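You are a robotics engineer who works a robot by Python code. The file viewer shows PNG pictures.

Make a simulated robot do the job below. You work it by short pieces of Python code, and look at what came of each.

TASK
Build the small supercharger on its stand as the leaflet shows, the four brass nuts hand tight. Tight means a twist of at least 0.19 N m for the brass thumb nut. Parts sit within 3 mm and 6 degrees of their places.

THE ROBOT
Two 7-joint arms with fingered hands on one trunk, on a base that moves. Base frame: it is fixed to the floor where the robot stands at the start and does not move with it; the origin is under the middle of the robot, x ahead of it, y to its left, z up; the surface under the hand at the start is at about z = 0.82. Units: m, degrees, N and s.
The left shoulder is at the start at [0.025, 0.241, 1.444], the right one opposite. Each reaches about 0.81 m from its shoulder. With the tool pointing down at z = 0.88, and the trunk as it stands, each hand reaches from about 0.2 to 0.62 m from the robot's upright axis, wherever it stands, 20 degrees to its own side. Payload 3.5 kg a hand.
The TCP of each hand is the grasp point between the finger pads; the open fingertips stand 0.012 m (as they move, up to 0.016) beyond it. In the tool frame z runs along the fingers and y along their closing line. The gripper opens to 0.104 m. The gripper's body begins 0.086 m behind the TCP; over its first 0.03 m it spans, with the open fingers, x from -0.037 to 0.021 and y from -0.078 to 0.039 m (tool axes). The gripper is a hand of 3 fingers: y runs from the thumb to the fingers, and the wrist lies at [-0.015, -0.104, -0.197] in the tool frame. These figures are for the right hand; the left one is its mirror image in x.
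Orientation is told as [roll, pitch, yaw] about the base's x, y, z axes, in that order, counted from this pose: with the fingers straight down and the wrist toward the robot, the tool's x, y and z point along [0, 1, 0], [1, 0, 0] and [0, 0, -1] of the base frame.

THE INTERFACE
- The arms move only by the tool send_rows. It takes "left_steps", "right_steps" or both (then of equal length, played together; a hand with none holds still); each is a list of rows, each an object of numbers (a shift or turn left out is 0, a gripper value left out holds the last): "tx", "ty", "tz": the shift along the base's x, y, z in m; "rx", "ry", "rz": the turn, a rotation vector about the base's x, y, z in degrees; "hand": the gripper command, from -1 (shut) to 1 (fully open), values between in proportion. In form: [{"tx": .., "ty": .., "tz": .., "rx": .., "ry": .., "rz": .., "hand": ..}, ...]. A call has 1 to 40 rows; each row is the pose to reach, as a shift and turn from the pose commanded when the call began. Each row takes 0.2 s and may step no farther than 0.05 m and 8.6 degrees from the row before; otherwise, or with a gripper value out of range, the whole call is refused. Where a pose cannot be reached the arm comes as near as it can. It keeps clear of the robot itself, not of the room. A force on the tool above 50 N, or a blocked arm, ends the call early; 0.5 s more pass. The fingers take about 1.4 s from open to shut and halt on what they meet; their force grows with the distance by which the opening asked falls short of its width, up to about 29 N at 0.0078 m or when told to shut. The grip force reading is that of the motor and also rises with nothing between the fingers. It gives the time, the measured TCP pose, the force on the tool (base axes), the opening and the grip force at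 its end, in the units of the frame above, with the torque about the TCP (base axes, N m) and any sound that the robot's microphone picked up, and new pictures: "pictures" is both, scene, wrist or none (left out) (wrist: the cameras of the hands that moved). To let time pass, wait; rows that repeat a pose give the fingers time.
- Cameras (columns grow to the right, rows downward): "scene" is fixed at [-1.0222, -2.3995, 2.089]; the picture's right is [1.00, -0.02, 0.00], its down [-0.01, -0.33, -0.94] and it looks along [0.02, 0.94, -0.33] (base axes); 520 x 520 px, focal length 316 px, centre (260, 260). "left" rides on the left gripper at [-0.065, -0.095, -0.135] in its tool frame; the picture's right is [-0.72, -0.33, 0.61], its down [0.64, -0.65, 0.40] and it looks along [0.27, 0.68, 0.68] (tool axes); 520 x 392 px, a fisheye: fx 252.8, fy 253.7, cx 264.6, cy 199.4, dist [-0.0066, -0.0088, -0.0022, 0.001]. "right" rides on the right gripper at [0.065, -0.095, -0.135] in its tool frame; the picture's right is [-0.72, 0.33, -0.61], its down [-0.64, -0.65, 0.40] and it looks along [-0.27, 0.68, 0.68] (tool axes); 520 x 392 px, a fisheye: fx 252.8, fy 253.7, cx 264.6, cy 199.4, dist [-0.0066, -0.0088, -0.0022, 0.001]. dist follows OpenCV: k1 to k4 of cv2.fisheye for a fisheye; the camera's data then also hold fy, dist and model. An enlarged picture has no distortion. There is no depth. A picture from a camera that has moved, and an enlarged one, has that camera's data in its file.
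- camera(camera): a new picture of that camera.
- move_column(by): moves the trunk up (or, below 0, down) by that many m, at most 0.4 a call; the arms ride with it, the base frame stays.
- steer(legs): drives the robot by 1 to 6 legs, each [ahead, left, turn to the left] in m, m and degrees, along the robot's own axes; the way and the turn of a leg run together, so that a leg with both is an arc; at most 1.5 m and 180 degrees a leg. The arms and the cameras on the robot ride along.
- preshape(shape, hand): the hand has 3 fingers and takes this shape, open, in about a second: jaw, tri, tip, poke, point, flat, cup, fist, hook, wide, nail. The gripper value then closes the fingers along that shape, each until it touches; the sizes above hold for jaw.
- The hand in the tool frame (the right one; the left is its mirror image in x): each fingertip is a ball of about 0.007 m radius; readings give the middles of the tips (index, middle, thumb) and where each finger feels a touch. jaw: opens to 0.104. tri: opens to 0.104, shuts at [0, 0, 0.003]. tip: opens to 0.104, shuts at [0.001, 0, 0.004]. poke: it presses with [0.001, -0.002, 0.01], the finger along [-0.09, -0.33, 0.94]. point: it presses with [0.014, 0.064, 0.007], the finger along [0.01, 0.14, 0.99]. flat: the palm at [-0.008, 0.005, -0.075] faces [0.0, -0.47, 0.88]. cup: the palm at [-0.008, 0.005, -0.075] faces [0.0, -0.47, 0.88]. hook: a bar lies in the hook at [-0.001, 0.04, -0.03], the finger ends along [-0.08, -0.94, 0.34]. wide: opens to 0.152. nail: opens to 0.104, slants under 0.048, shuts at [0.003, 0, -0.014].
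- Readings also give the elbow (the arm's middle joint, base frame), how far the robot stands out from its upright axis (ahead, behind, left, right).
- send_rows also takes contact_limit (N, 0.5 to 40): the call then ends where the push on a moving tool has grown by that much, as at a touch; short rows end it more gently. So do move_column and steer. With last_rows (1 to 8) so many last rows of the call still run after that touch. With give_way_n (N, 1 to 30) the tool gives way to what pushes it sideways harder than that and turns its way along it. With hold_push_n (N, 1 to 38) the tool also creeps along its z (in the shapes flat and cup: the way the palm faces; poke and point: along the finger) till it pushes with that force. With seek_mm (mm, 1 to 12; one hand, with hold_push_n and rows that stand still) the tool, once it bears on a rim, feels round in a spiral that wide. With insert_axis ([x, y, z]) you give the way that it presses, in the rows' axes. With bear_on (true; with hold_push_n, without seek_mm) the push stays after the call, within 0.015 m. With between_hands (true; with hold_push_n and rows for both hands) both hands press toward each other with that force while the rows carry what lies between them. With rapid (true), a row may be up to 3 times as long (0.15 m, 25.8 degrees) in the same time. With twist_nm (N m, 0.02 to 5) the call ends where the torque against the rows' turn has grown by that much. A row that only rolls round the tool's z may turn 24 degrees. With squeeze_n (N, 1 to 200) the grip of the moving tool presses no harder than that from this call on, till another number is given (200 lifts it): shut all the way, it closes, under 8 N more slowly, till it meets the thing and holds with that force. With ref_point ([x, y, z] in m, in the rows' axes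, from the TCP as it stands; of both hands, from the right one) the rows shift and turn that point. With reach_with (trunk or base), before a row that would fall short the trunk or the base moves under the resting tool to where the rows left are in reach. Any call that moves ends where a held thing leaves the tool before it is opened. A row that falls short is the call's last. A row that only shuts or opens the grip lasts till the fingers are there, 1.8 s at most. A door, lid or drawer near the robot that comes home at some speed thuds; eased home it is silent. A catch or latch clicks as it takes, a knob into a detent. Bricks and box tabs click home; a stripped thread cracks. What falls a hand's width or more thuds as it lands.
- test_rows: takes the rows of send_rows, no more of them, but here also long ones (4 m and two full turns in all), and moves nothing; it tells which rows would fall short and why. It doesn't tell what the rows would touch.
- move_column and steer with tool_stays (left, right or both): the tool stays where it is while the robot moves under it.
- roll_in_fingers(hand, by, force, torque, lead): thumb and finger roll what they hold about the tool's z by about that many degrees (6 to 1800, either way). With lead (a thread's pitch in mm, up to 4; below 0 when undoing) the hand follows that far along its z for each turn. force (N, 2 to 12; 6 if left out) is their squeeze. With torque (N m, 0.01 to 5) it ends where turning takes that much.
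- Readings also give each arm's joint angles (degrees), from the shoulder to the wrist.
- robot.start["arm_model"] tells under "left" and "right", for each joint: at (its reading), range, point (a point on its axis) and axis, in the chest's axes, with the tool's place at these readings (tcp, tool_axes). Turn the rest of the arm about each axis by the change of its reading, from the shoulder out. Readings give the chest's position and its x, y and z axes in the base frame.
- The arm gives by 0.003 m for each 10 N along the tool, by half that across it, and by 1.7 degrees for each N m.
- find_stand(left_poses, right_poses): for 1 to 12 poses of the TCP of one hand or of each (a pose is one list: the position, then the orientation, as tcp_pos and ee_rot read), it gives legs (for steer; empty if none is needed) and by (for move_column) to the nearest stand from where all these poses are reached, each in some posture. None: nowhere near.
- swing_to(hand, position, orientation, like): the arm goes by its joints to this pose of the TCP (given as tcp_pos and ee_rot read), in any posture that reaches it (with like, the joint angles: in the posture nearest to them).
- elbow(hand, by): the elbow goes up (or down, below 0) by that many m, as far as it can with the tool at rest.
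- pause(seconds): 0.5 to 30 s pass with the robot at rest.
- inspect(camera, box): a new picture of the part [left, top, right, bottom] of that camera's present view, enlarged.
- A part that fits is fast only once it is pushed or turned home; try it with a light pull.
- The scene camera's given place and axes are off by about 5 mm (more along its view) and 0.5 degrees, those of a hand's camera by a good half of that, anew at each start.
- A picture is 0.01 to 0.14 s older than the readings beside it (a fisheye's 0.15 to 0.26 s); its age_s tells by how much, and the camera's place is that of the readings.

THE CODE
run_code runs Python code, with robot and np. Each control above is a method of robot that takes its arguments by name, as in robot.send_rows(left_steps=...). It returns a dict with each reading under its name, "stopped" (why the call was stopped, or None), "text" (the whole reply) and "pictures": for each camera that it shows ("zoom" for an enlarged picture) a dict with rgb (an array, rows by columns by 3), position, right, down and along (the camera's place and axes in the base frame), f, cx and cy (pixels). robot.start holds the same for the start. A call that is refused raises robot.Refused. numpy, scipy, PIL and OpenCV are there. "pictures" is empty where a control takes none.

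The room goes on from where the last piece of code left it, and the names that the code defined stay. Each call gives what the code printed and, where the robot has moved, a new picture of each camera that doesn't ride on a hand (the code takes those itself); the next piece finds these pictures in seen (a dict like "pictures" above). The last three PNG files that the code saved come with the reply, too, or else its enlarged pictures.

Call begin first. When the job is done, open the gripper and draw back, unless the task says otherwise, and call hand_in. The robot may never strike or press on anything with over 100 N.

Request:
begin()

```text
The code runs in /workdir/runs/start0.
time: 0.0
left_tcp_pos: [0.311, 0.3557, 1.1731]
left_ee_rot: [0.1, -0.1, 0.1]
left_wrist_force: [0.9, -0.1, -0.6]
left_moment: [0.03, 0.02, -0.01]
left_width: 0.1038
left_finger_force: 0.0
left_shape: jaw
left_fingertips: [[-0.0063, 0.0577, 0.0024], [0.0106, 0.0586, 0.0044], [0.0, -0.0585, 0.0016]]
left_joint angles: [-21.4, 46.5, 24.8, 143.8, 44.4, -85.2, 24.6]
left_elbow: [-0.0228, 0.471, 1.2499]
right_tcp_pos: [0.4731, -0.0078, 1.2319]
right_ee_rot: [0.2, 0.0, 0.0]
right_wrist_force: [0.5, -0.3, 0.3]
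right_moment: [0.02, 0.01, -0.06]
right_width: 0.1037
right_finger_force: 0.1
right_shape: jaw
right_fingertips: [[0.0062, 0.0576, 0.004], [-0.0114, 0.0597, 0.0042], [-0.0002, -0.0585, 0.0022]]
right_joint angles: [82.3, 16.2, -83.4, 102.9, -134.0, 92.1, -96.8]
right_elbow: [0.3178, -0.2978, 1.405]
trunk travel left (down, up): [-0.538, 0.216]
robot x, y, heading: [0.0008, 0.0056, -0.0]
stands out: [0.549, 0.24, 0.544, 0.351]
chest position: [0.006, 0.0003, 1.4429]
chest axes: [[0.9999, 0.0, -0.014], [0.0, 1.0, 0.0], [0.014, 0.0, 0.9999]]
at 0 s; pictures: scene
```

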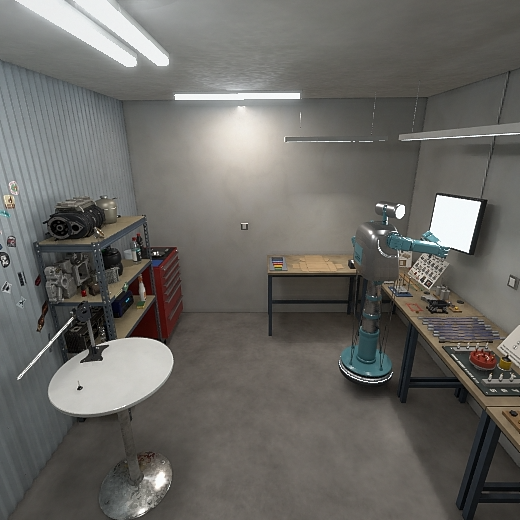

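```python
from PIL import Image
import json
def save(p,name,scale=1):
    im=Image.fromarray(p['rgb'])
    if scale!=1: im=im.resize((int(im.width*scale),int(im.height*scale)),Image.LANCZOS)
    im.save(name)
print(robot.start.keys())
print(robot.start['arm_model'])
l=robot.camera(camera='left'); r=robot.camera(camera='right')
print(l['text'])
print({k:v for k,v in l['pictures']['left'].items() if k!='rgb'})
save(l['pictures']['left'],'l.png',2); save(r['pictures']['right'],'r.png',2)
z=robot.inspect(camera='scene',box=[380,230,520,370]); save(z['pictures']['zoom'],'z.png',2)
print({k:v for k,v in z['pictures']['zoom'].items() if k!='rgb'})
```

```text
dict_keys(['stopped', 'text', 'time', 'left_tcp_pos', 'left_ee_rot', 'left_wrist_force', 'left_moment', 'left_width', 'left_finger_force', 'left_shape', 'left_fingertips', 'left_joint angles', 'left_elbow', 'right_tcp_pos', 'right_ee_rot', 'right_wrist_force', 'right_moment', 'right_width', 'right_finger_force', 'right_shape', 'right_fingertips', 'right_joint angles', 'right_elbow', 'trunk travel left (down, up)', 'robot x, y, heading', 'stands out', 'chest position', 'chest axes', 'pictures', 'arm_model'])
{'left': {'at': [-21.42, 46.48, 24.79, 143.81, 44.42, -85.17, 24.6], 'range': [[-66.0, 170.0], [-23.0, 147.0], [-147.0, 147.0], [2.0, 144.0], [-164.0, 164.0], [-115.0, 115.0], [-172.0, 172.0]], 'point': [[0.02, 0.1735, 0.0], [0.02, 0.2405, 0.0], [-0.0028, 0.3061, -0.058], [-0.0284, 0.4675, -0.1947], [0.0579, 0.4496, -0.1632], [0.2032, 0.371, -0.0707], [0.2369, 0.371, -0.1141]], 'axis': [[0.0, -1.0, 0.0], [0.931, 0.0, -0.3651], [0.2514, -0.7252, 0.641], [0.1499, -0.6251, -0.766], [-0.7675, 0.4149, -0.4887], [-0.3292, -0.9092, -0.2548], [-0.6127, 0.0004, 0.7903]], 'slides': [False, False, False, False, False, False, False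], 'tcp': [0.3103, 0.3558, -0.2664], 'tool_axes': [[0.0003, 1.0, -0.0003], [0.9999, -0.0003, 0.0137], [0.0137, -0.0003, -0.9999]]}, 'right': {'at': [82.26, 16.21, -83.35, 102.95, -133.96, 92.14, -96.76], 'range': [[-66.0, 170.0], [-23.0, 147.0], [-147.0, 147.0], [2.0, 144.0], [-164.0, 164.0], [-115.0, 115.0], [-172.0, 172.0]], 'point': [[0.02, -0.1735, 0.0], [0.02, -0.2405, 0.0], [0.1061, -0.2658, -0.0117], [0.3153, -0.2973, -0.0368], [0.35, -0.2106, -0.0306], [0.3633, -0.0228, -0.0108], [0.397, -0.0227, -0.0543]], 'axis': [[0.0, -1.0, 0.0], [-0.1346, 0.0, -0.9909], [0.9515, -0.2792, -0.1293], [0.1017, -0.1111, 0.9886], [0.0699, 0.9921, 0.1043], [-0.7849, 0.1192, -0.6081], [0.6127, 0.0023, -0.7903]], 'slides': [False, False, False, False, False, False, False], 'tcp': [0.4704, -0.0072, -0.2066], 'tool_axes': [[-0.0001, 1.0, 0.0028], [0.9999, 0.0001, 0.0137], [0.0136, 0.0028, -0.9999]]}}
taken
{'position': array([0.2169, 0.2911, 1.3085]), 'right': array([-0.3268, -0.7197, -0.6125]), 'down': array([-0.6519,  0.6409, -0.4053]), 'along': array([ 0.6843,  0.2668, -0.6786]), 'f': 252.8, 'cx': 264.6, 'cy': 199.4, 'fy': 253.7, 'dist': array([-0.0066, -0.0088, -0.0022,  0.001 ]), 'model': 'fisheye', 'age_s': 0.226}
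{'position': array([-1.0222, -2.3995,  2.089 ]), 'right': array([ 0.9998, -0.0213,  0.    ]), 'down': array([-0.0071, -0.3316, -0.9434]), 'along': array([ 0.0201,  0.9432, -0.3317]), 'f': 1172.0, 'cx': -445.7, 'cy': 111.4, 'age_s': 0.1}
at 0 s; pictures: l.png, r.png, z.png
```

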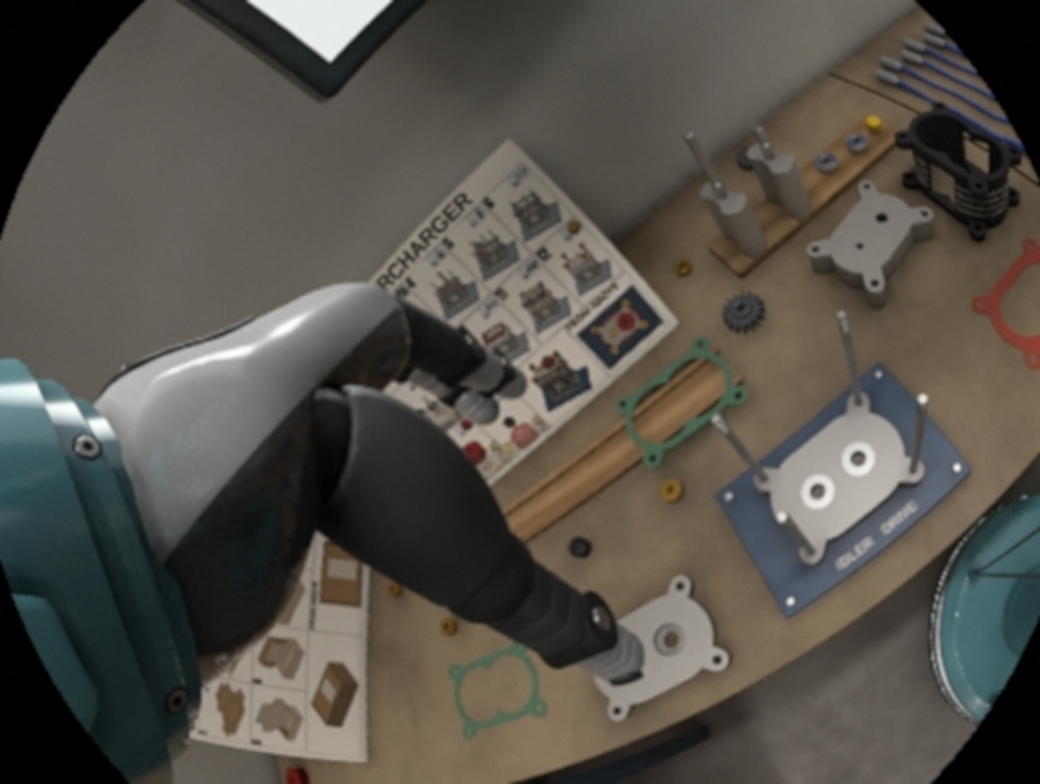

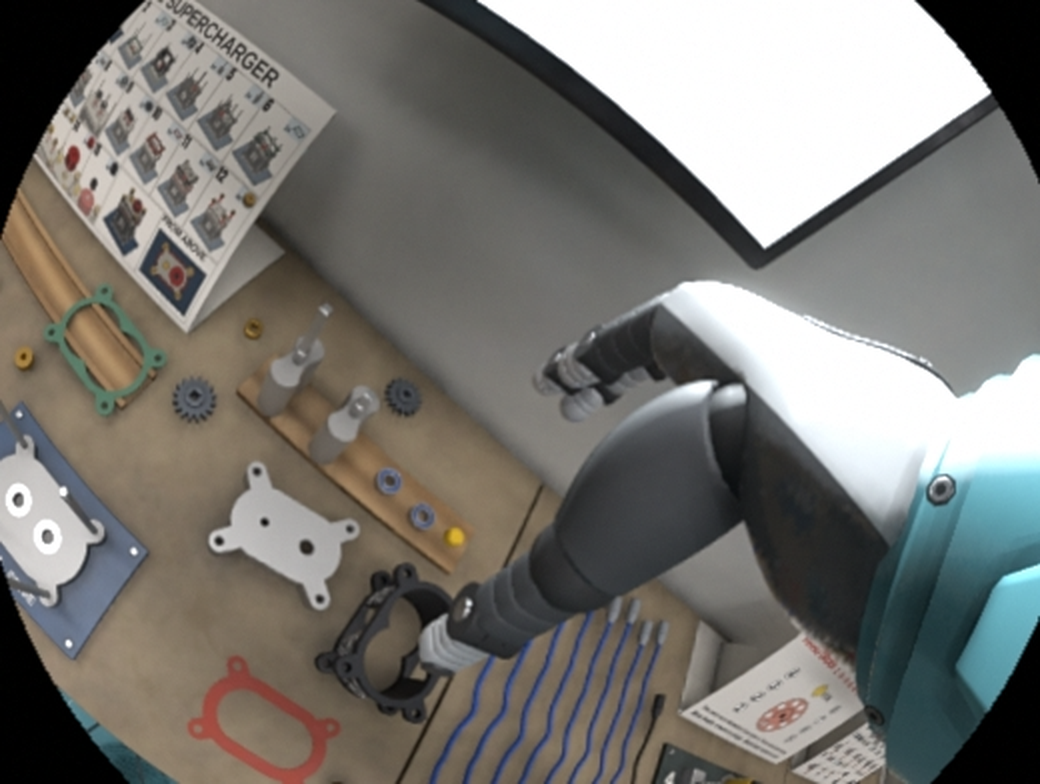

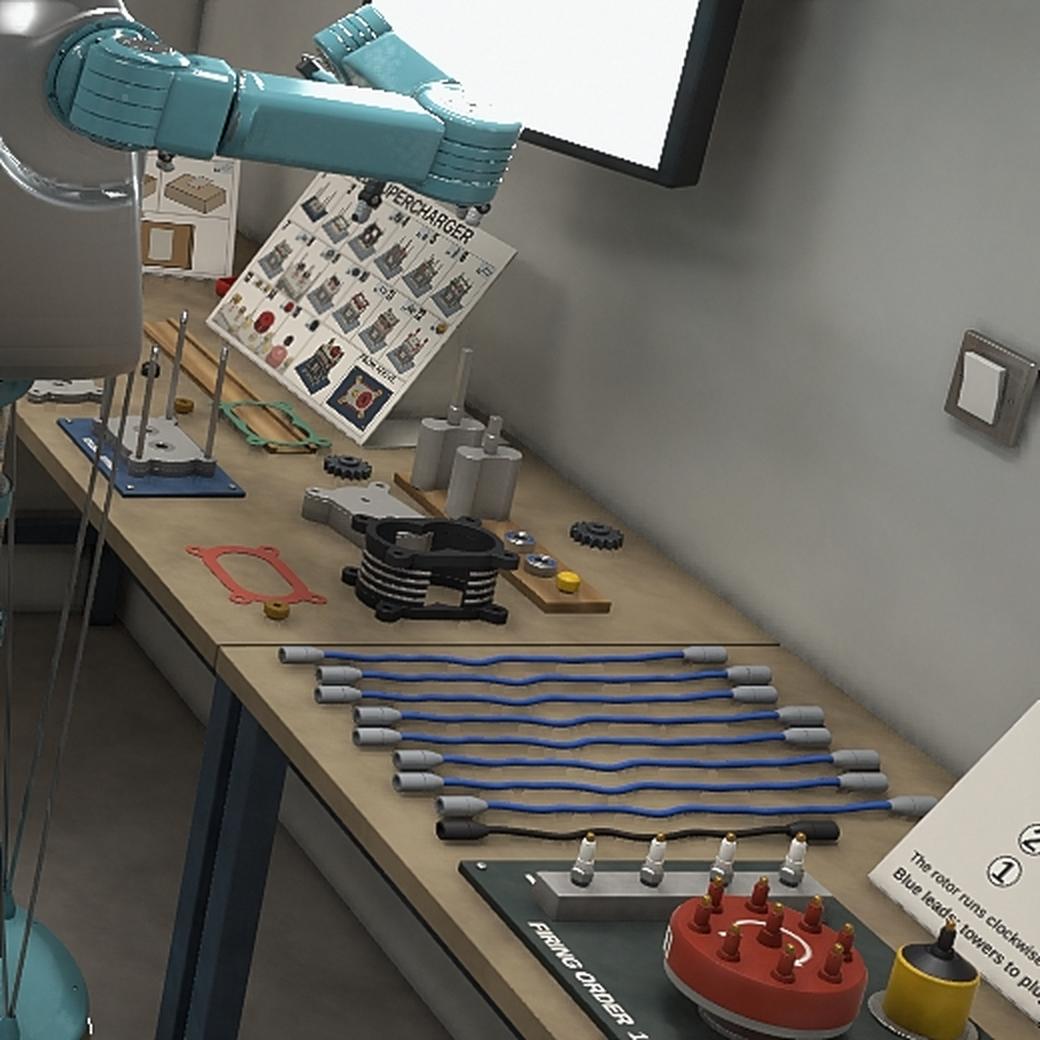

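```python
z=robot.inspect(camera='right',box=[10,0,180,170]); save(z['pictures']['zoom'],'z1.png',2)
print({k:v for k,v in z['pictures']['zoom'].items() if k!='rgb'}, z['pictures']['zoom']['rgb'].shape)
z=robot.inspect(camera='scene',box=[403,248,453,298]); save(z['pictures']['zoom'],'z2.png',2)
z=robot.inspect(camera='left',box=[170,60,350,240]); save(z['pictures']['zoom'],'z3.png',2)
```

```text
{'position': array([0.3769, 0.0565, 1.3662]), 'right': array([ 0.3263, -0.7219,  0.6102]), 'down': array([-0.653 , -0.639 , -0.4067]), 'along': array([ 0.6835, -0.2657, -0.6799]), 'f': 256.9, 'cx': 550.9, 'cy': 550.9, 'age_s': 0.209} (520, 520, 3)
at 0 s; pictures: z1.png, z2.png, z3.png
```

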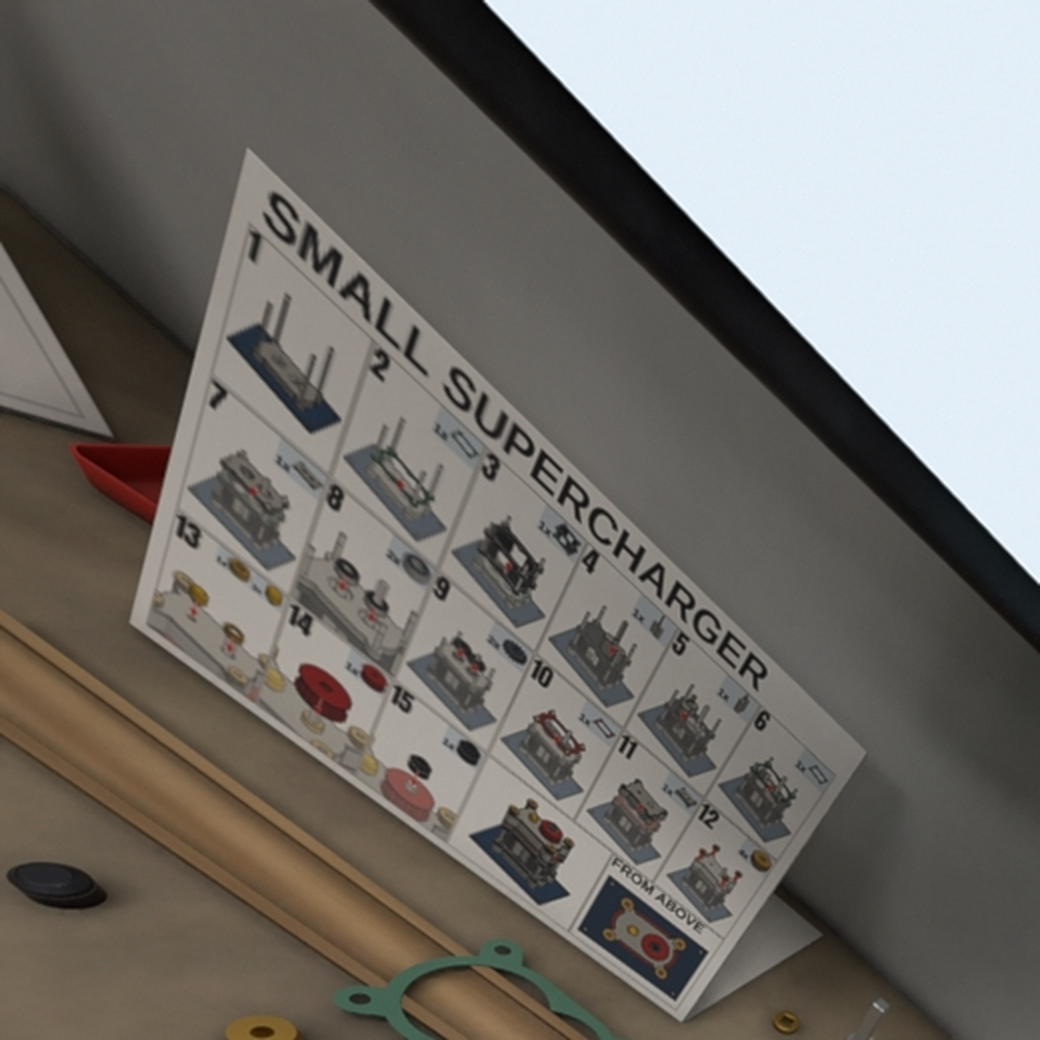

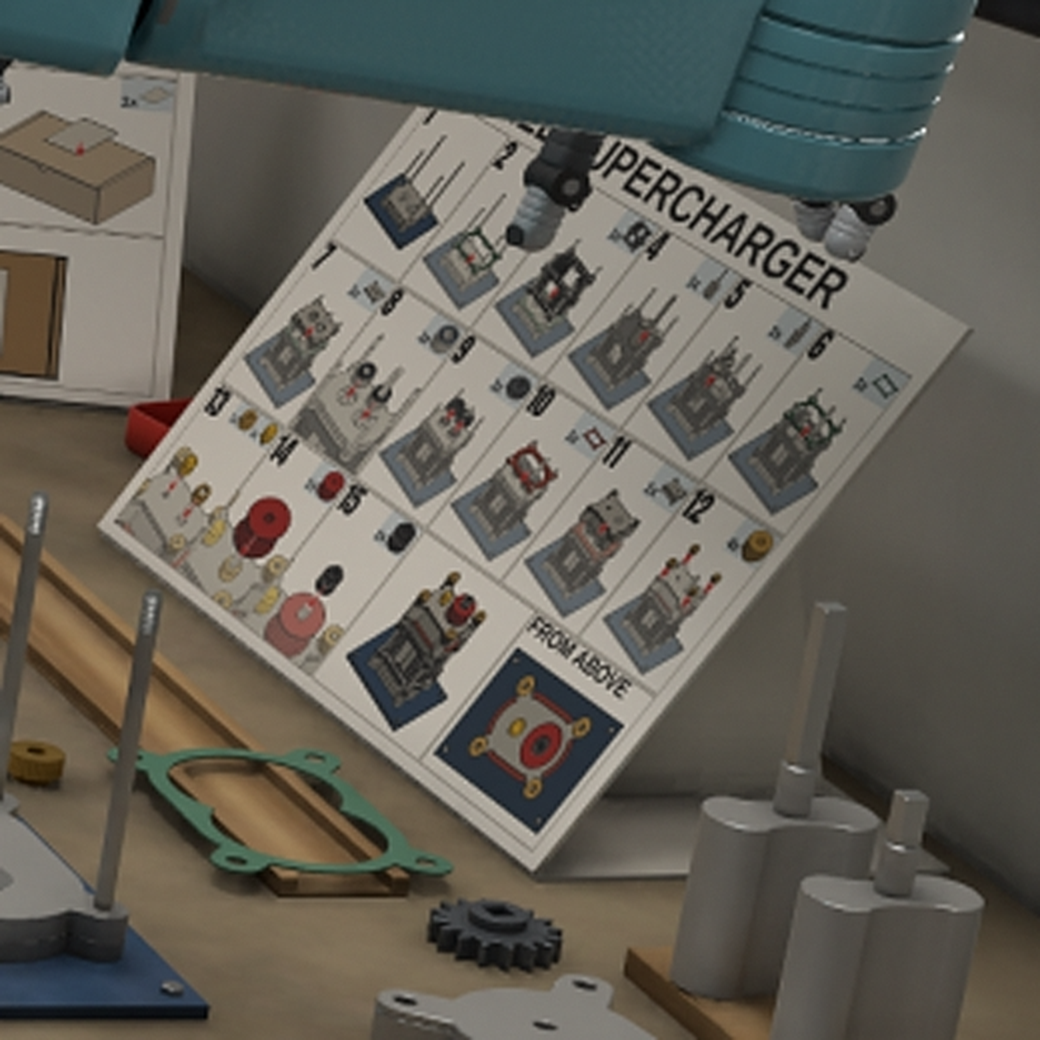

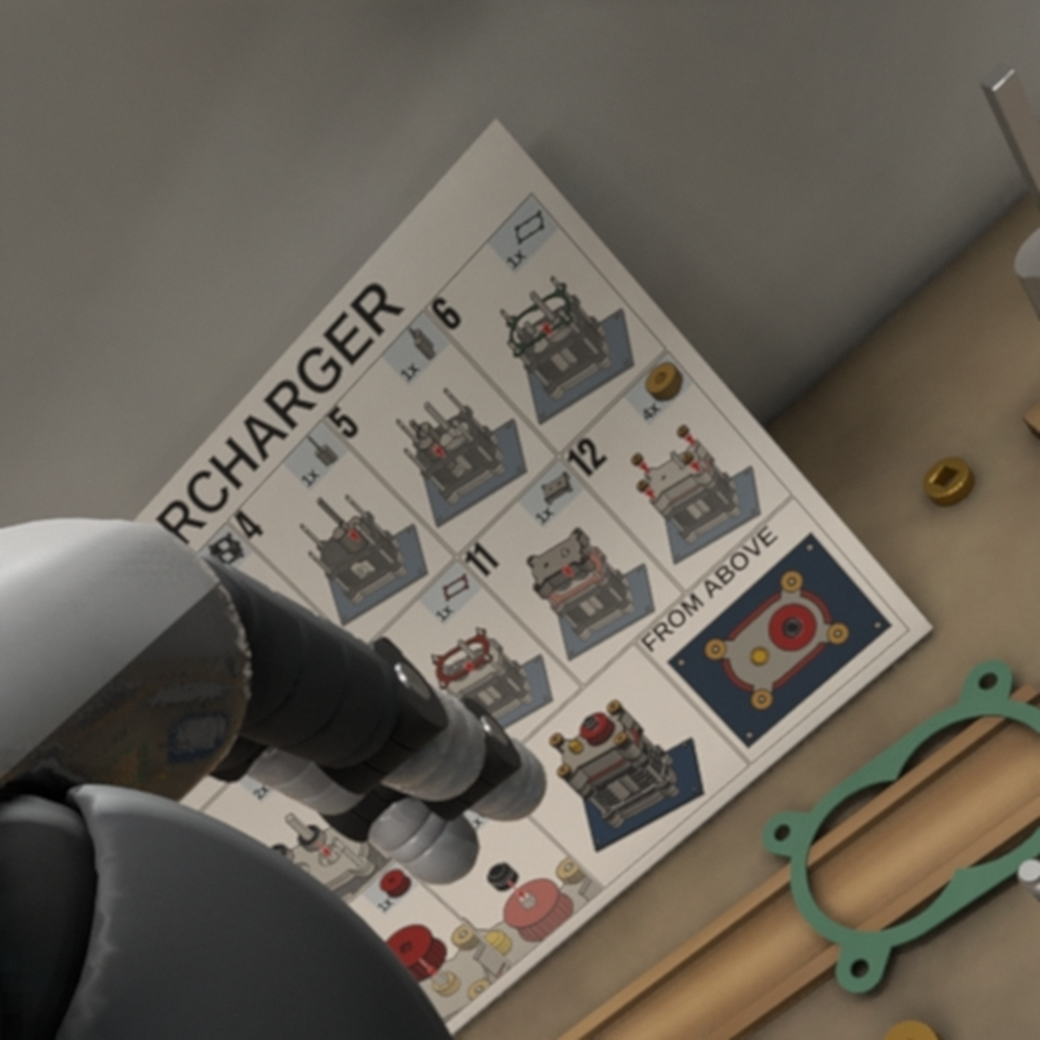

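```python
import cv2
lib = r'''
import numpy as np, cv2, time
from PIL import Image, ImageDraw
from scipy.spatial.transform import Rotation as Rot
R0=np.array([[0,1,0],[1,0,0],[0,0,-1.]]).T
def rpy2R(rpy): return Rot.from_euler('xyz',rpy,degrees=True).as_matrix()@R0
def R2rpy(R): return Rot.from_matrix(R@R0.T).as_euler('xyz',degrees=True)
def rv(v): return Rot.from_rotvec(np.array(v,float),degrees=True).as_matrix()
def Rz(a): return rv([0,0,a])
def A(*a): return np.array(a,float)
def unit(v): v=np.array(v,float); return v/np.linalg.norm(v)
def save(p,name,scale=1):
    im=Image.fromarray(p['rgb'] if isinstance(p,dict) else p)
    if scale!=1: im=im.resize((int(im.width*scale),int(im.height*scale)),Image.LANCZOS)
    im.save(name)
def camR(p):
    M=np.array([p['right'],p['down'],p['along']],float).T
    u,s,vt=np.linalg.svd(M); return u@vt
def proj(p,X):
    X=np.asarray(X,float); c=(X-p['position'])@camR(p)
    if p.get('model')=='fisheye':
        r=np.hypot(c[...,0],c[...,1])+1e-12; th=np.arctan2(r,c[...,2]); k=p['dist']
        td=th*(1+k[0]*th**2+k[1]*th**4+k[2]*th**6+k[3]*th**8)
        return np.stack([p['cx']+p['f']*td*c[...,0]/r,p['cy']+p['fy']*td*c[...,1]/r],-1)
    return np.stack([p['cx']+p['f']*c[...,0]/c[...,2],p['cy']+p.get('fy',p['f'])*c[...,1]/c[...,2]],-1)
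def ray(p,u,v):
    x=(u-p['cx'])/p['f']; y=(v-p['cy'])/p.get('fy',p['f'])
    if p.get('model')=='fisheye':
        td=np.hypot(x,y)+1e-12; th=td; k=p['dist']
        for i in range(20): th=td/(1+k[0]*th**2+k[1]*th**4+k[2]*th**6+k[3]*th**8)
        d=np.array([np.sin(th)*x/td,np.sin(th)*y/td,np.cos(th)])
    else: d=unit([x,y,1])
    return camR(p)@d
def onz(p,u,v,z):
    d=ray(p,u,v); return p['position']+d*(z-p['position'][2])/d[2]
def tri(obs):
    M=np.zeros((3,3)); b=np.zeros(3)
    for p,u,v in obs:
        d=ray(p,u,v); P=np.eye(3)-np.outer(d,d); M+=P; b+=P@p['position']
    X=np.linalg.solve(M,b)
    return X,[float(np.linalg.norm(np.cross(ray(p,u,v),X-p['position']))) for p,u,v in obs]
def warp(p,O,ex,ey,W,H):
    # picture of plane: pixel (i,j)-> O+ex*i+ey*j
    i,j=np.meshgrid(np.arange(W),np.arange(H))
    X=O+i[...,None]*ex+j[...,None]*ey
    uv=proj(p,X).astype(np.float32)
    return cv2.remap(p['rgb'],uv[...,0],uv[...,1],cv2.INTER_CUBIC)
def ortho(p,c,half,z,N=900,grid=0.01,marks=None):
    # top view: up = +x, left=+y
    s=2*half/N
    im=warp(p,A(c[0]+half,c[1]+half,z),A(0,-s,0),A(-s,0,0),N,N).copy()
    if grid:
        for x in np.arange(np.ceil((c[0]-half)/grid),np.floor((c[0]+half)/grid)+1)*grid:
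            j=int(round((c[0]+half-x)/s)); cv2.line(im,(0,j),(12,j),(255,255,0),1); cv2.putText(im,'%.0f'%(x*1000),(14,j+4),0,0.4,(255,255,0),1)
            for y in np.arange(np.ceil((c[1]-half)/grid),np.floor((c[1]+half)/grid)+1)*grid:
                i=int(round((c[1]+half-y)/s)); cv2.circle(im,(i,j),1,(0,255,255),-1)
        for y in np.arange(np.ceil((c[1]-half)/grid),np.floor((c[1]+half)/grid)+1)*grid:
            i=int(round((c[1]+half-y)/s)); cv2.line(im,(i,0),(i,12),(255,255,0),1); cv2.putText(im,'%.0f'%(y*1000),(i-12,24),0,0.4,(255,255,0),1)
    for m in (marks or []):
        i=(c[1]+half-m[1])/s; j=(c[0]+half-m[0])/s
        if len(m)>2: cv2.circle(im,(int(i*16),int(j*16)),int(m[2]/s*16),(255,0,255),1,cv2.LINE_AA,4)
        else: cv2.drawMarker(im,(int(round(i)),int(round(j))),(255,0,255),0,10,1)
    return im
'''
open('lib.py','w').write(lib); exec(lib)
S=dict(robot.start)
L0=robot.camera(camera='left')['pictures']['left']; Rr0=robot.camera(camera='right')['pictures']['right']
save(ortho(L0,[0.5,0.2],0.45,0.82,N=1000,grid=0.05),'a.png'); save(ortho(Rr0,[0.5,-0.1],0.45,0.82,N=1000,grid=0.05),'b.png')
```

```text
at 0 s; pictures: a.png, b.png
```

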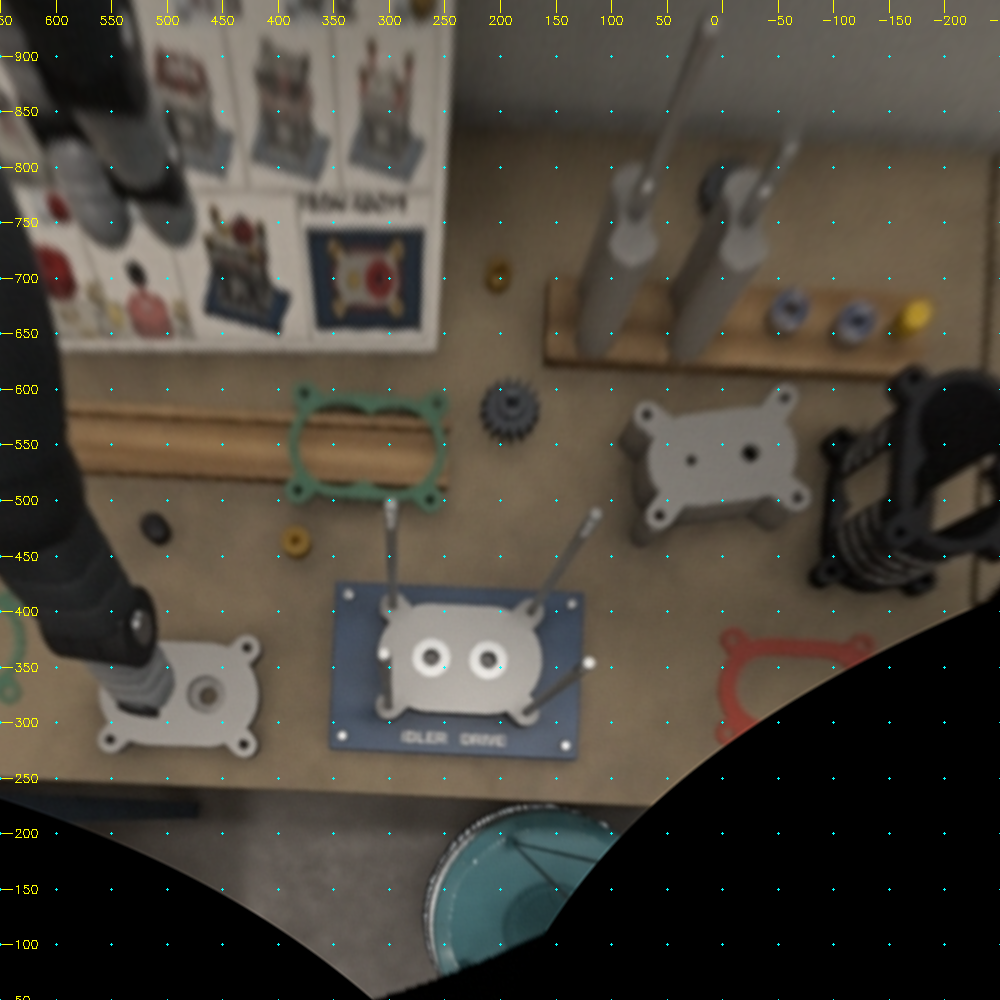

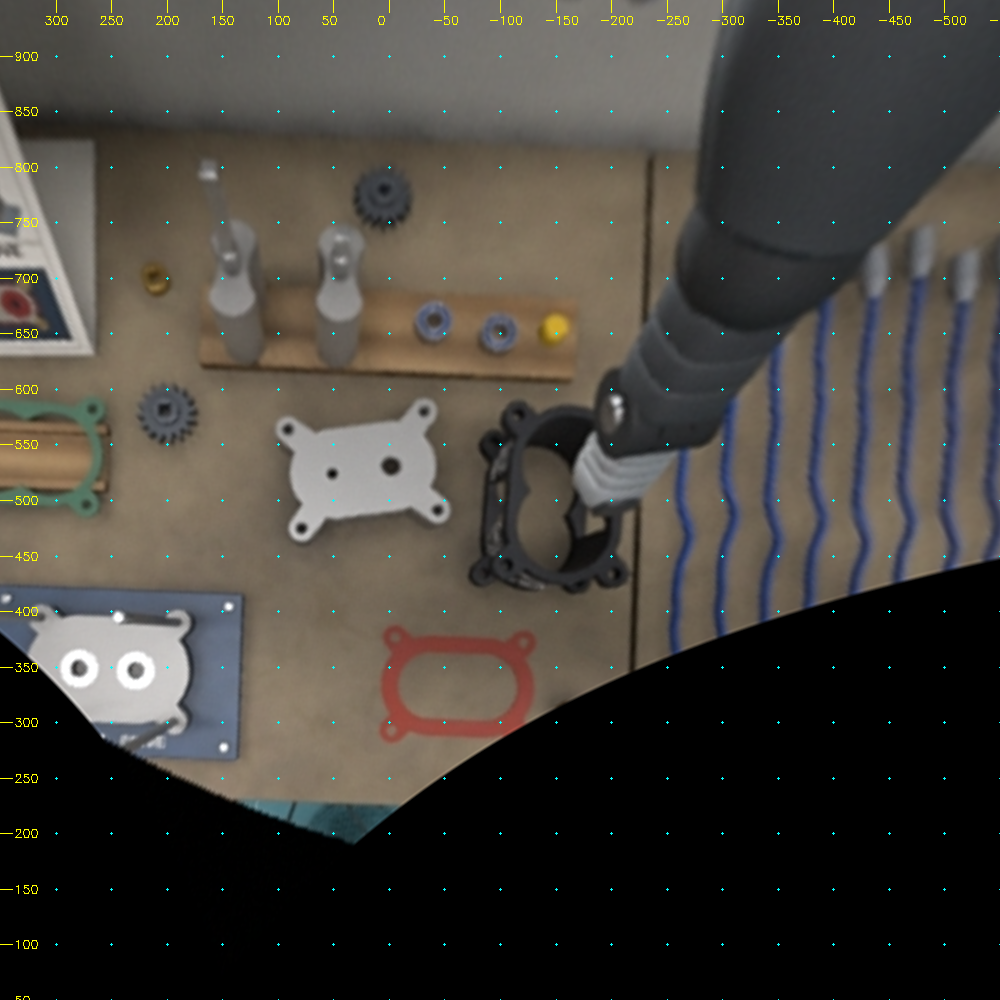

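```python
lib2 = r'''
def upd(r):
    for k,v in r.items():
        if k not in ('pictures',): S[k]=v
    return r
def pos(h): return np.array(S[h+'_tcp_pos'],float)
def ori(h): return rpy2R(S[h+'_ee_rot'])
def st(h,tag=''):
    print(tag,h,'t=%.1f'%S['time'],'p',np.round(pos(h),4).tolist(),'rpy',list(map(float,S[h+'_ee_rot'])),'F',list(map(float,S[h+'_wrist_force'])),'M',list(map(float,S[h+'_moment'])),'w',S[h+'_width'],'gf',S[h+'_finger_force'],'STOP:'+str(S['stopped']) if S['stopped'] else '')
def extra():
    known=('time','left_','right_','trunk travel','robot x','stands out','chest')
    for ln in S['text'].split('\n'):
        if not ln.startswith(known) or 'touch' in ln: print('   >',ln)
def mkrows(d,w,step=0.03,astep=6,hand=None,n=None,ease=True,hold=0):
    d=np.array(d,float); w=np.array(w,float)
    if n is None: n=max(1,int(np.ceil(max(np.linalg.norm(d)/step,np.linalg.norm(w)/astep))))
    fr=[(i+1)/n for i in range(n)]+[1]*hold
    rows=[]
    for f in fr:
        r=dict(tx=d[0]*f,ty=d[1]*f,tz=d[2]*f,rx=w[0]*f,ry=w[1]*f,rz=w[2]*f)
        r={k:float(v) for k,v in r.items()}
        if hand is not None: r['hand']=float(hand)
        rows.append(r)
    return rows
def rel(h,d=(0,0,0),w=(0,0,0),step=0.03,astep=6,hand=None,n=None,hold=0,**kw):
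    rows=mkrows(d,w,step,astep,hand,n,hold=hold)
    if len(rows)>40:
        r=rel(h,np.array(d)/2,np.array(w)/2,step,astep,hand,None,0,**kw)
        if r['stopped']: return r
        return rel(h,np.array(d)/2,np.array(w)/2,step,astep,hand,None,hold,**kw)
    return upd(robot.send_rows(**{h+'_steps':rows},**kw))
def toR(o):
    o=np.array(o,float); return o if o.shape==(3,3) else rpy2R(o)
def delta(h,p,o):
    d=np.zeros(3) if p is None else np.array(p,float)-pos(h)
    w=np.zeros(3) if o is None else Rot.from_matrix(toR(o)@ori(h).T).as_rotvec(degrees=True)
    return d,w
def test(h,p,o=None):
    d,w=delta(h,p,o); n=min(40,max(1,int(np.ceil(max(np.linalg.norm(d)/0.03,np.linalg.norm(w)/6)))))
    return robot.test_rows(**{h+'_steps':mkrows(d,w,n=n)})['text']
def go(h,p,o=None,step=0.03,astep=6,**kw):
    d,w=delta(h,p,o); r=rel(h,d,w,step,astep,**kw)
    d,w=delta(h,p,o)
    if r['stopped'] or np.linalg.norm(d)>0.003 or np.linalg.norm(w)>1.5:
        print('!! go',h,'err',np.round(d,4),np.round(w,1),r['stopped']); extra()
    return r
def cam(h): return robot.camera(camera=h)['pictures'][h]
def zoom(h,box): return robot.inspect(camera=h,box=[float(b) for b in box])['pictures']['zoom']
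def zoomat(h,X,rad,p=None):
    p=p or cam(h); X=np.array(X,float)
    uv=proj(p,X); s=p['f']*rad/np.linalg.norm(X-p['position']); s=max(s,12)
    H,W=p['rgb'].shape[:2]
    b=[max(0,uv[0]-s),max(0,uv[1]-s),min(W,uv[0]+s),min(H,uv[1]+s)]
    return zoom(h,[int(round(x)) for x in b])
'''
open('lib2.py','w').write(lib2); exec(lib2)
print(test('left',[0.47,0.60,1.13],[0,0,25]))
print(test('left',[0.47,0.60,1.13],[0,-20,25]))
```

```text
every row is in reach
left fingertips at the last pose, as now bent (base frame): [[0.526, 0.619, 1.127], [0.52, 0.635, 1.126], [0.417, 0.575, 1.129]]
every row is in reach
left fingertips at the last pose, as now bent (base frame): [[0.524, 0.618, 1.147], [0.518, 0.634, 1.147], [0.421, 0.577, 1.109]]
at 0 s; pictures: scene
```

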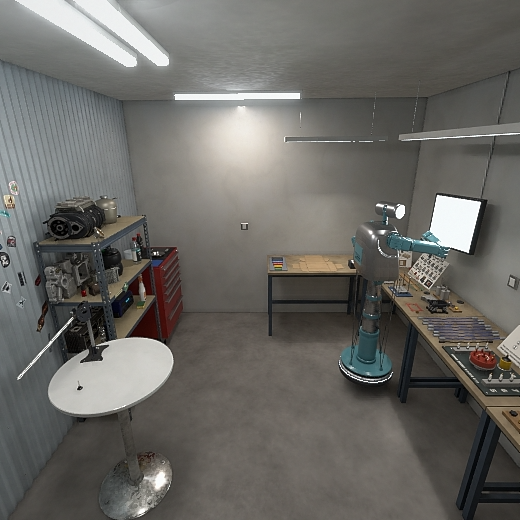

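```python
go('left',[0.47,0.60,1.13],[0,0,25]); st('left'); print(S['text'])
L1=cam('left'); save(L1,'l.png',2)
```

```text
left t=2.5 p [0.471, 0.6001, 1.1304] rpy [0.0, 0.2, 24.9] F [0.3, 0.5, -0.1] M [0.03, 0.01, 0.01] w 0.1038 gf 0.0 
time: 2.5
left_tcp_pos: [0.471, 0.6001, 1.1304]
left_ee_rot: [0.0, 0.2, 24.9]
left_wrist_force: [0.3, 0.5, -0.1]
left_moment: [0.03, 0.01, 0.01]
left_width: 0.1038
left_finger_force: 0.0
left_shape: jaw
left_fingertips: [[-0.0063, 0.0577, 0.0024], [0.0106, 0.0586, 0.0044], [0.0, -0.0585, 0.0016]]
left_joint angles: [19.0, 53.1, 4.6, 76.6, 41.6, -67.1, 11.6]
left_elbow: [0.1071, 0.483, 1.2839]
right_tcp_pos: [0.4731, -0.0076, 1.2319]
right_ee_rot: [0.1, 0.0, 0.0]
right_wrist_force: [0.6, 0.4, 0.4]
right_moment: [-0.01, 0.0, 0.01]
right_width: 0.1037
right_finger_force: 0.0
right_shape: jaw
right_fingertips: [[0.0062, 0.0576, 0.004], [-0.0114, 0.0597, 0.0042], [-0.0002, -0.0585, 0.0022]]
right_joint angles: [82.3, 16.2, -83.4, 102.9, -134.0, 92.2, -96.7]
right_elbow: [0.3178, -0.2978, 1.405]
left joints allow a turn about the tool's z of: [60.0, -100.0]
trunk travel left (down, up): [-0.538, 0.216]
robot x, y, heading: [0.0008, 0.0056, -0.0]
stands out: [0.549, 0.24, 0.65, 0.351]
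chest position: [0.006, 0.0003, 1.4429]
chest axes: [[0.9999, 0.0, -0.014], [0.0, 1.0, 0.0], [0.014, 0.0, 0.9999]]
at 2 s; pictures: scene, l.png
```

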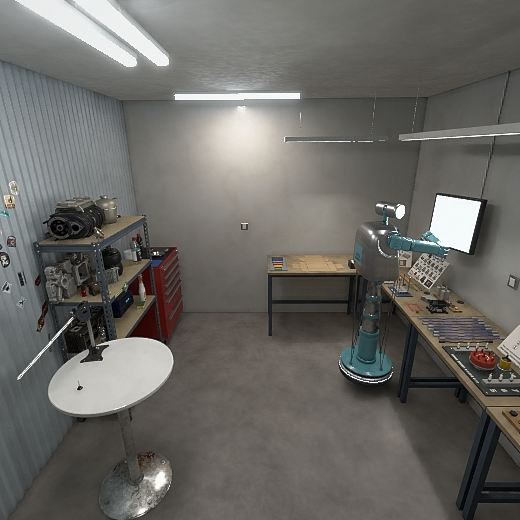

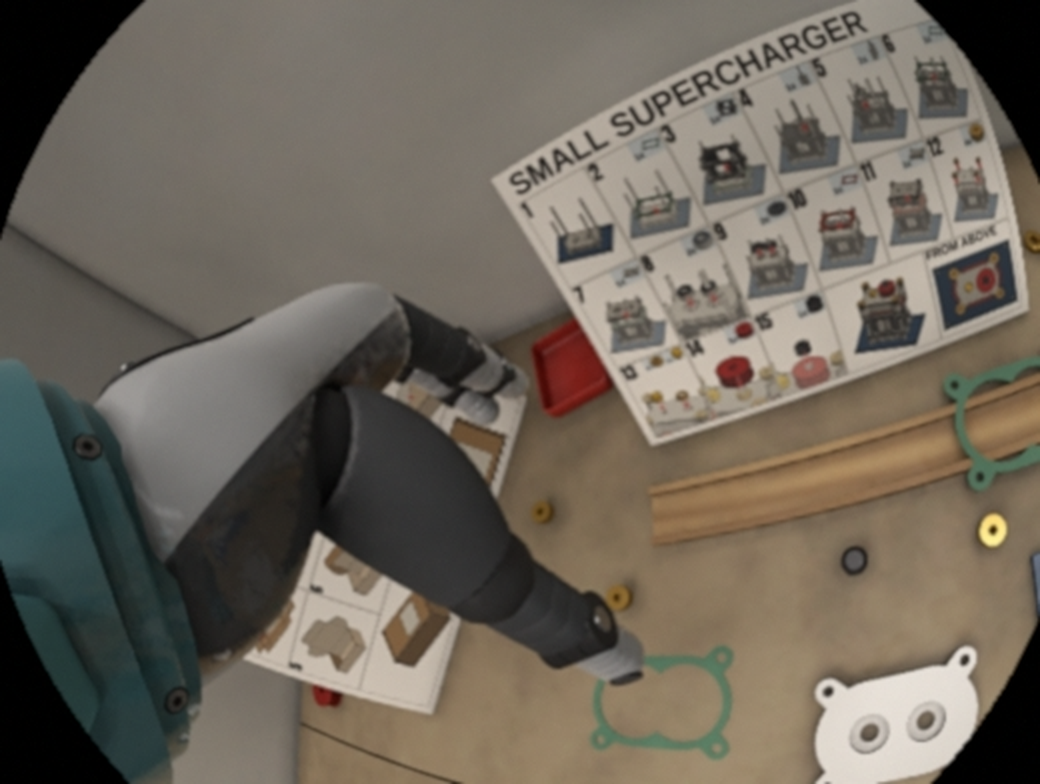

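```python
BR,e=tri([(L0,679/2,323/2),(Rr0,188/2,332/2),(L1,1026/2,310/2)]);print(BR,e)
TR,e=tri([(L0,510/2,140/2),(Rr0,336/2,112/2)]);print(TR,e)
BL=onz(L1,653/2,444/2,BR[2]);print(BL)
TL=BL+TR-BR; print(proj(L1,TL)*2)
ex=BR-BL; ey=BL-TL; print(np.linalg.norm(ex),np.linalg.norm(ey))
def panel(h,u0,u1,v0,v1,W=1040):
    p=cam(h)
    cs=np.array([TL+ex*u+ey*v for u in (u0,u1) for v in (v0,v1)])
    uv=proj(p,cs); b=[max(0,uv[:,0].min()),max(0,uv[:,1].min()),min(520,uv[:,0].max()),min(392,uv[:,1].max())]
    z=zoom(h,b)
    s=np.linalg.norm(ex)*(u1-u0)/W; H=int(np.linalg.norm(ey)*(v1-v0)/s)
    return warp(z,TL+ex*u0+ey*v0,unit(ex)*s,unit(ey)*s,W,H)
save(panel('left',0,1,0,1,1400),'a.png')
save(panel('left',0,0.36,0.1,0.45,1200),'b.png')
save(panel('left',0.33,0.68,0.1,0.45,1200),'c.png')
```

```text
[0.63424259 0.26226694 0.81788201] [0.004291420840127469, 0.002252973635505829, 0.002427210369831062]
[0.77384084 0.25875415 1.08693371] [0.001232226081351088, 0.001232226081350571]
[0.63434889 0.68758612 0.81788201]
[491.22998544 183.28154658]
0.42531919248398403 0.3031316924193857
at 2 s; pictures: a.png, b.png, c.png
```

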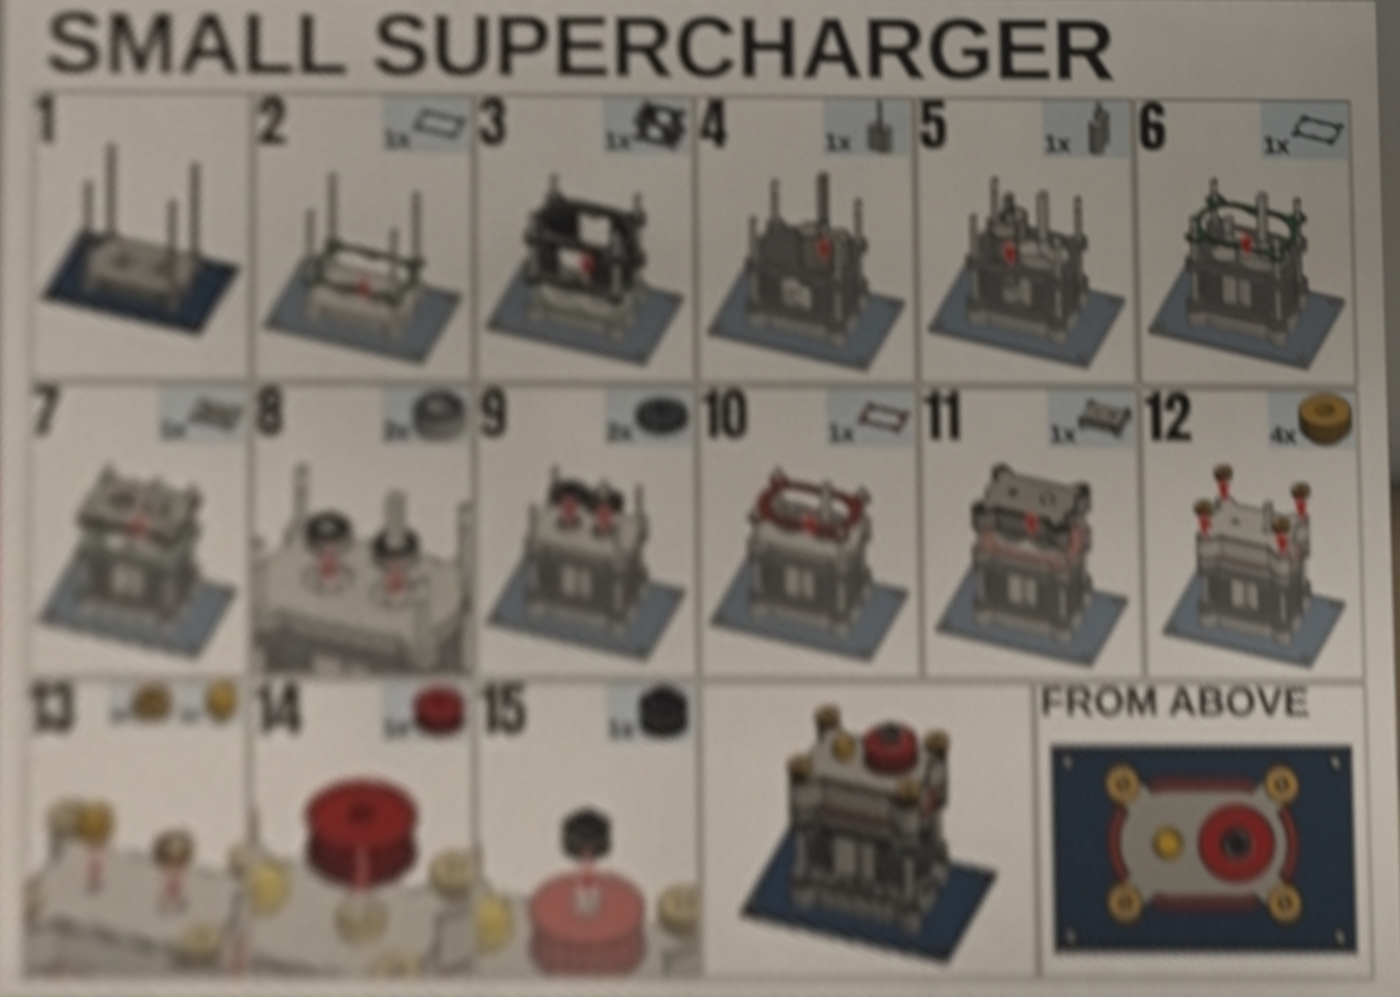

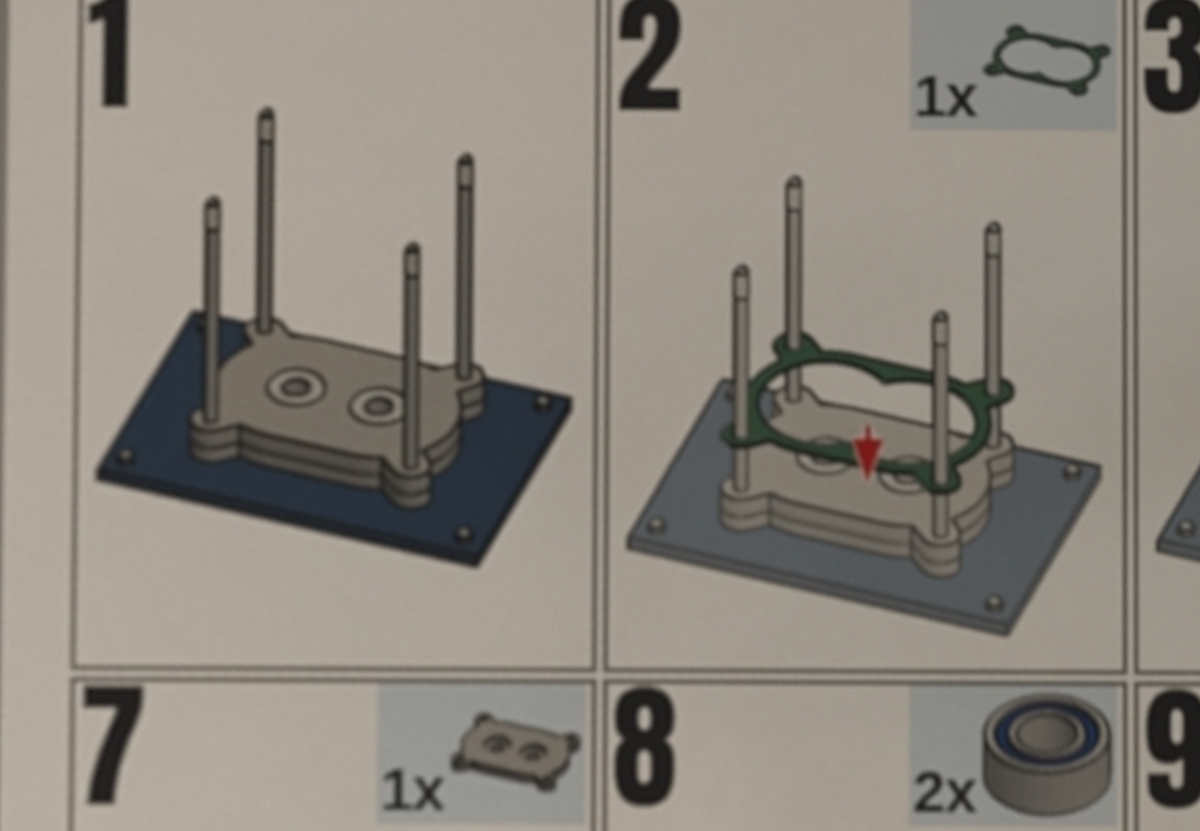

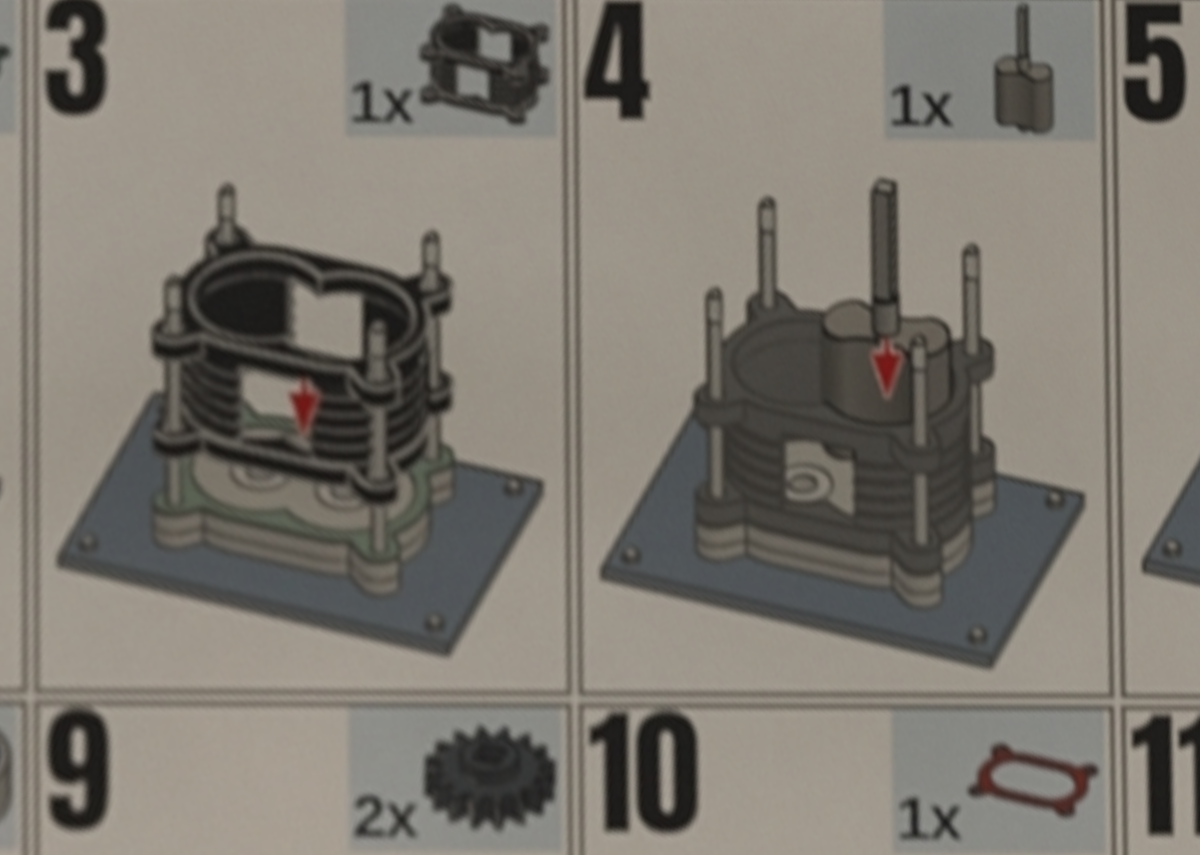

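```python
save(panel('left',0,0.36,0.38,0.70,1200),'a.png')
save(panel('left',0.33,0.68,0.38,0.70,1200),'b.png')
save(panel('left',0,0.52,0.67,1.0,1400),'c.png')
```

```text
at 2 s; pictures: a.png, b.png, c.png
```

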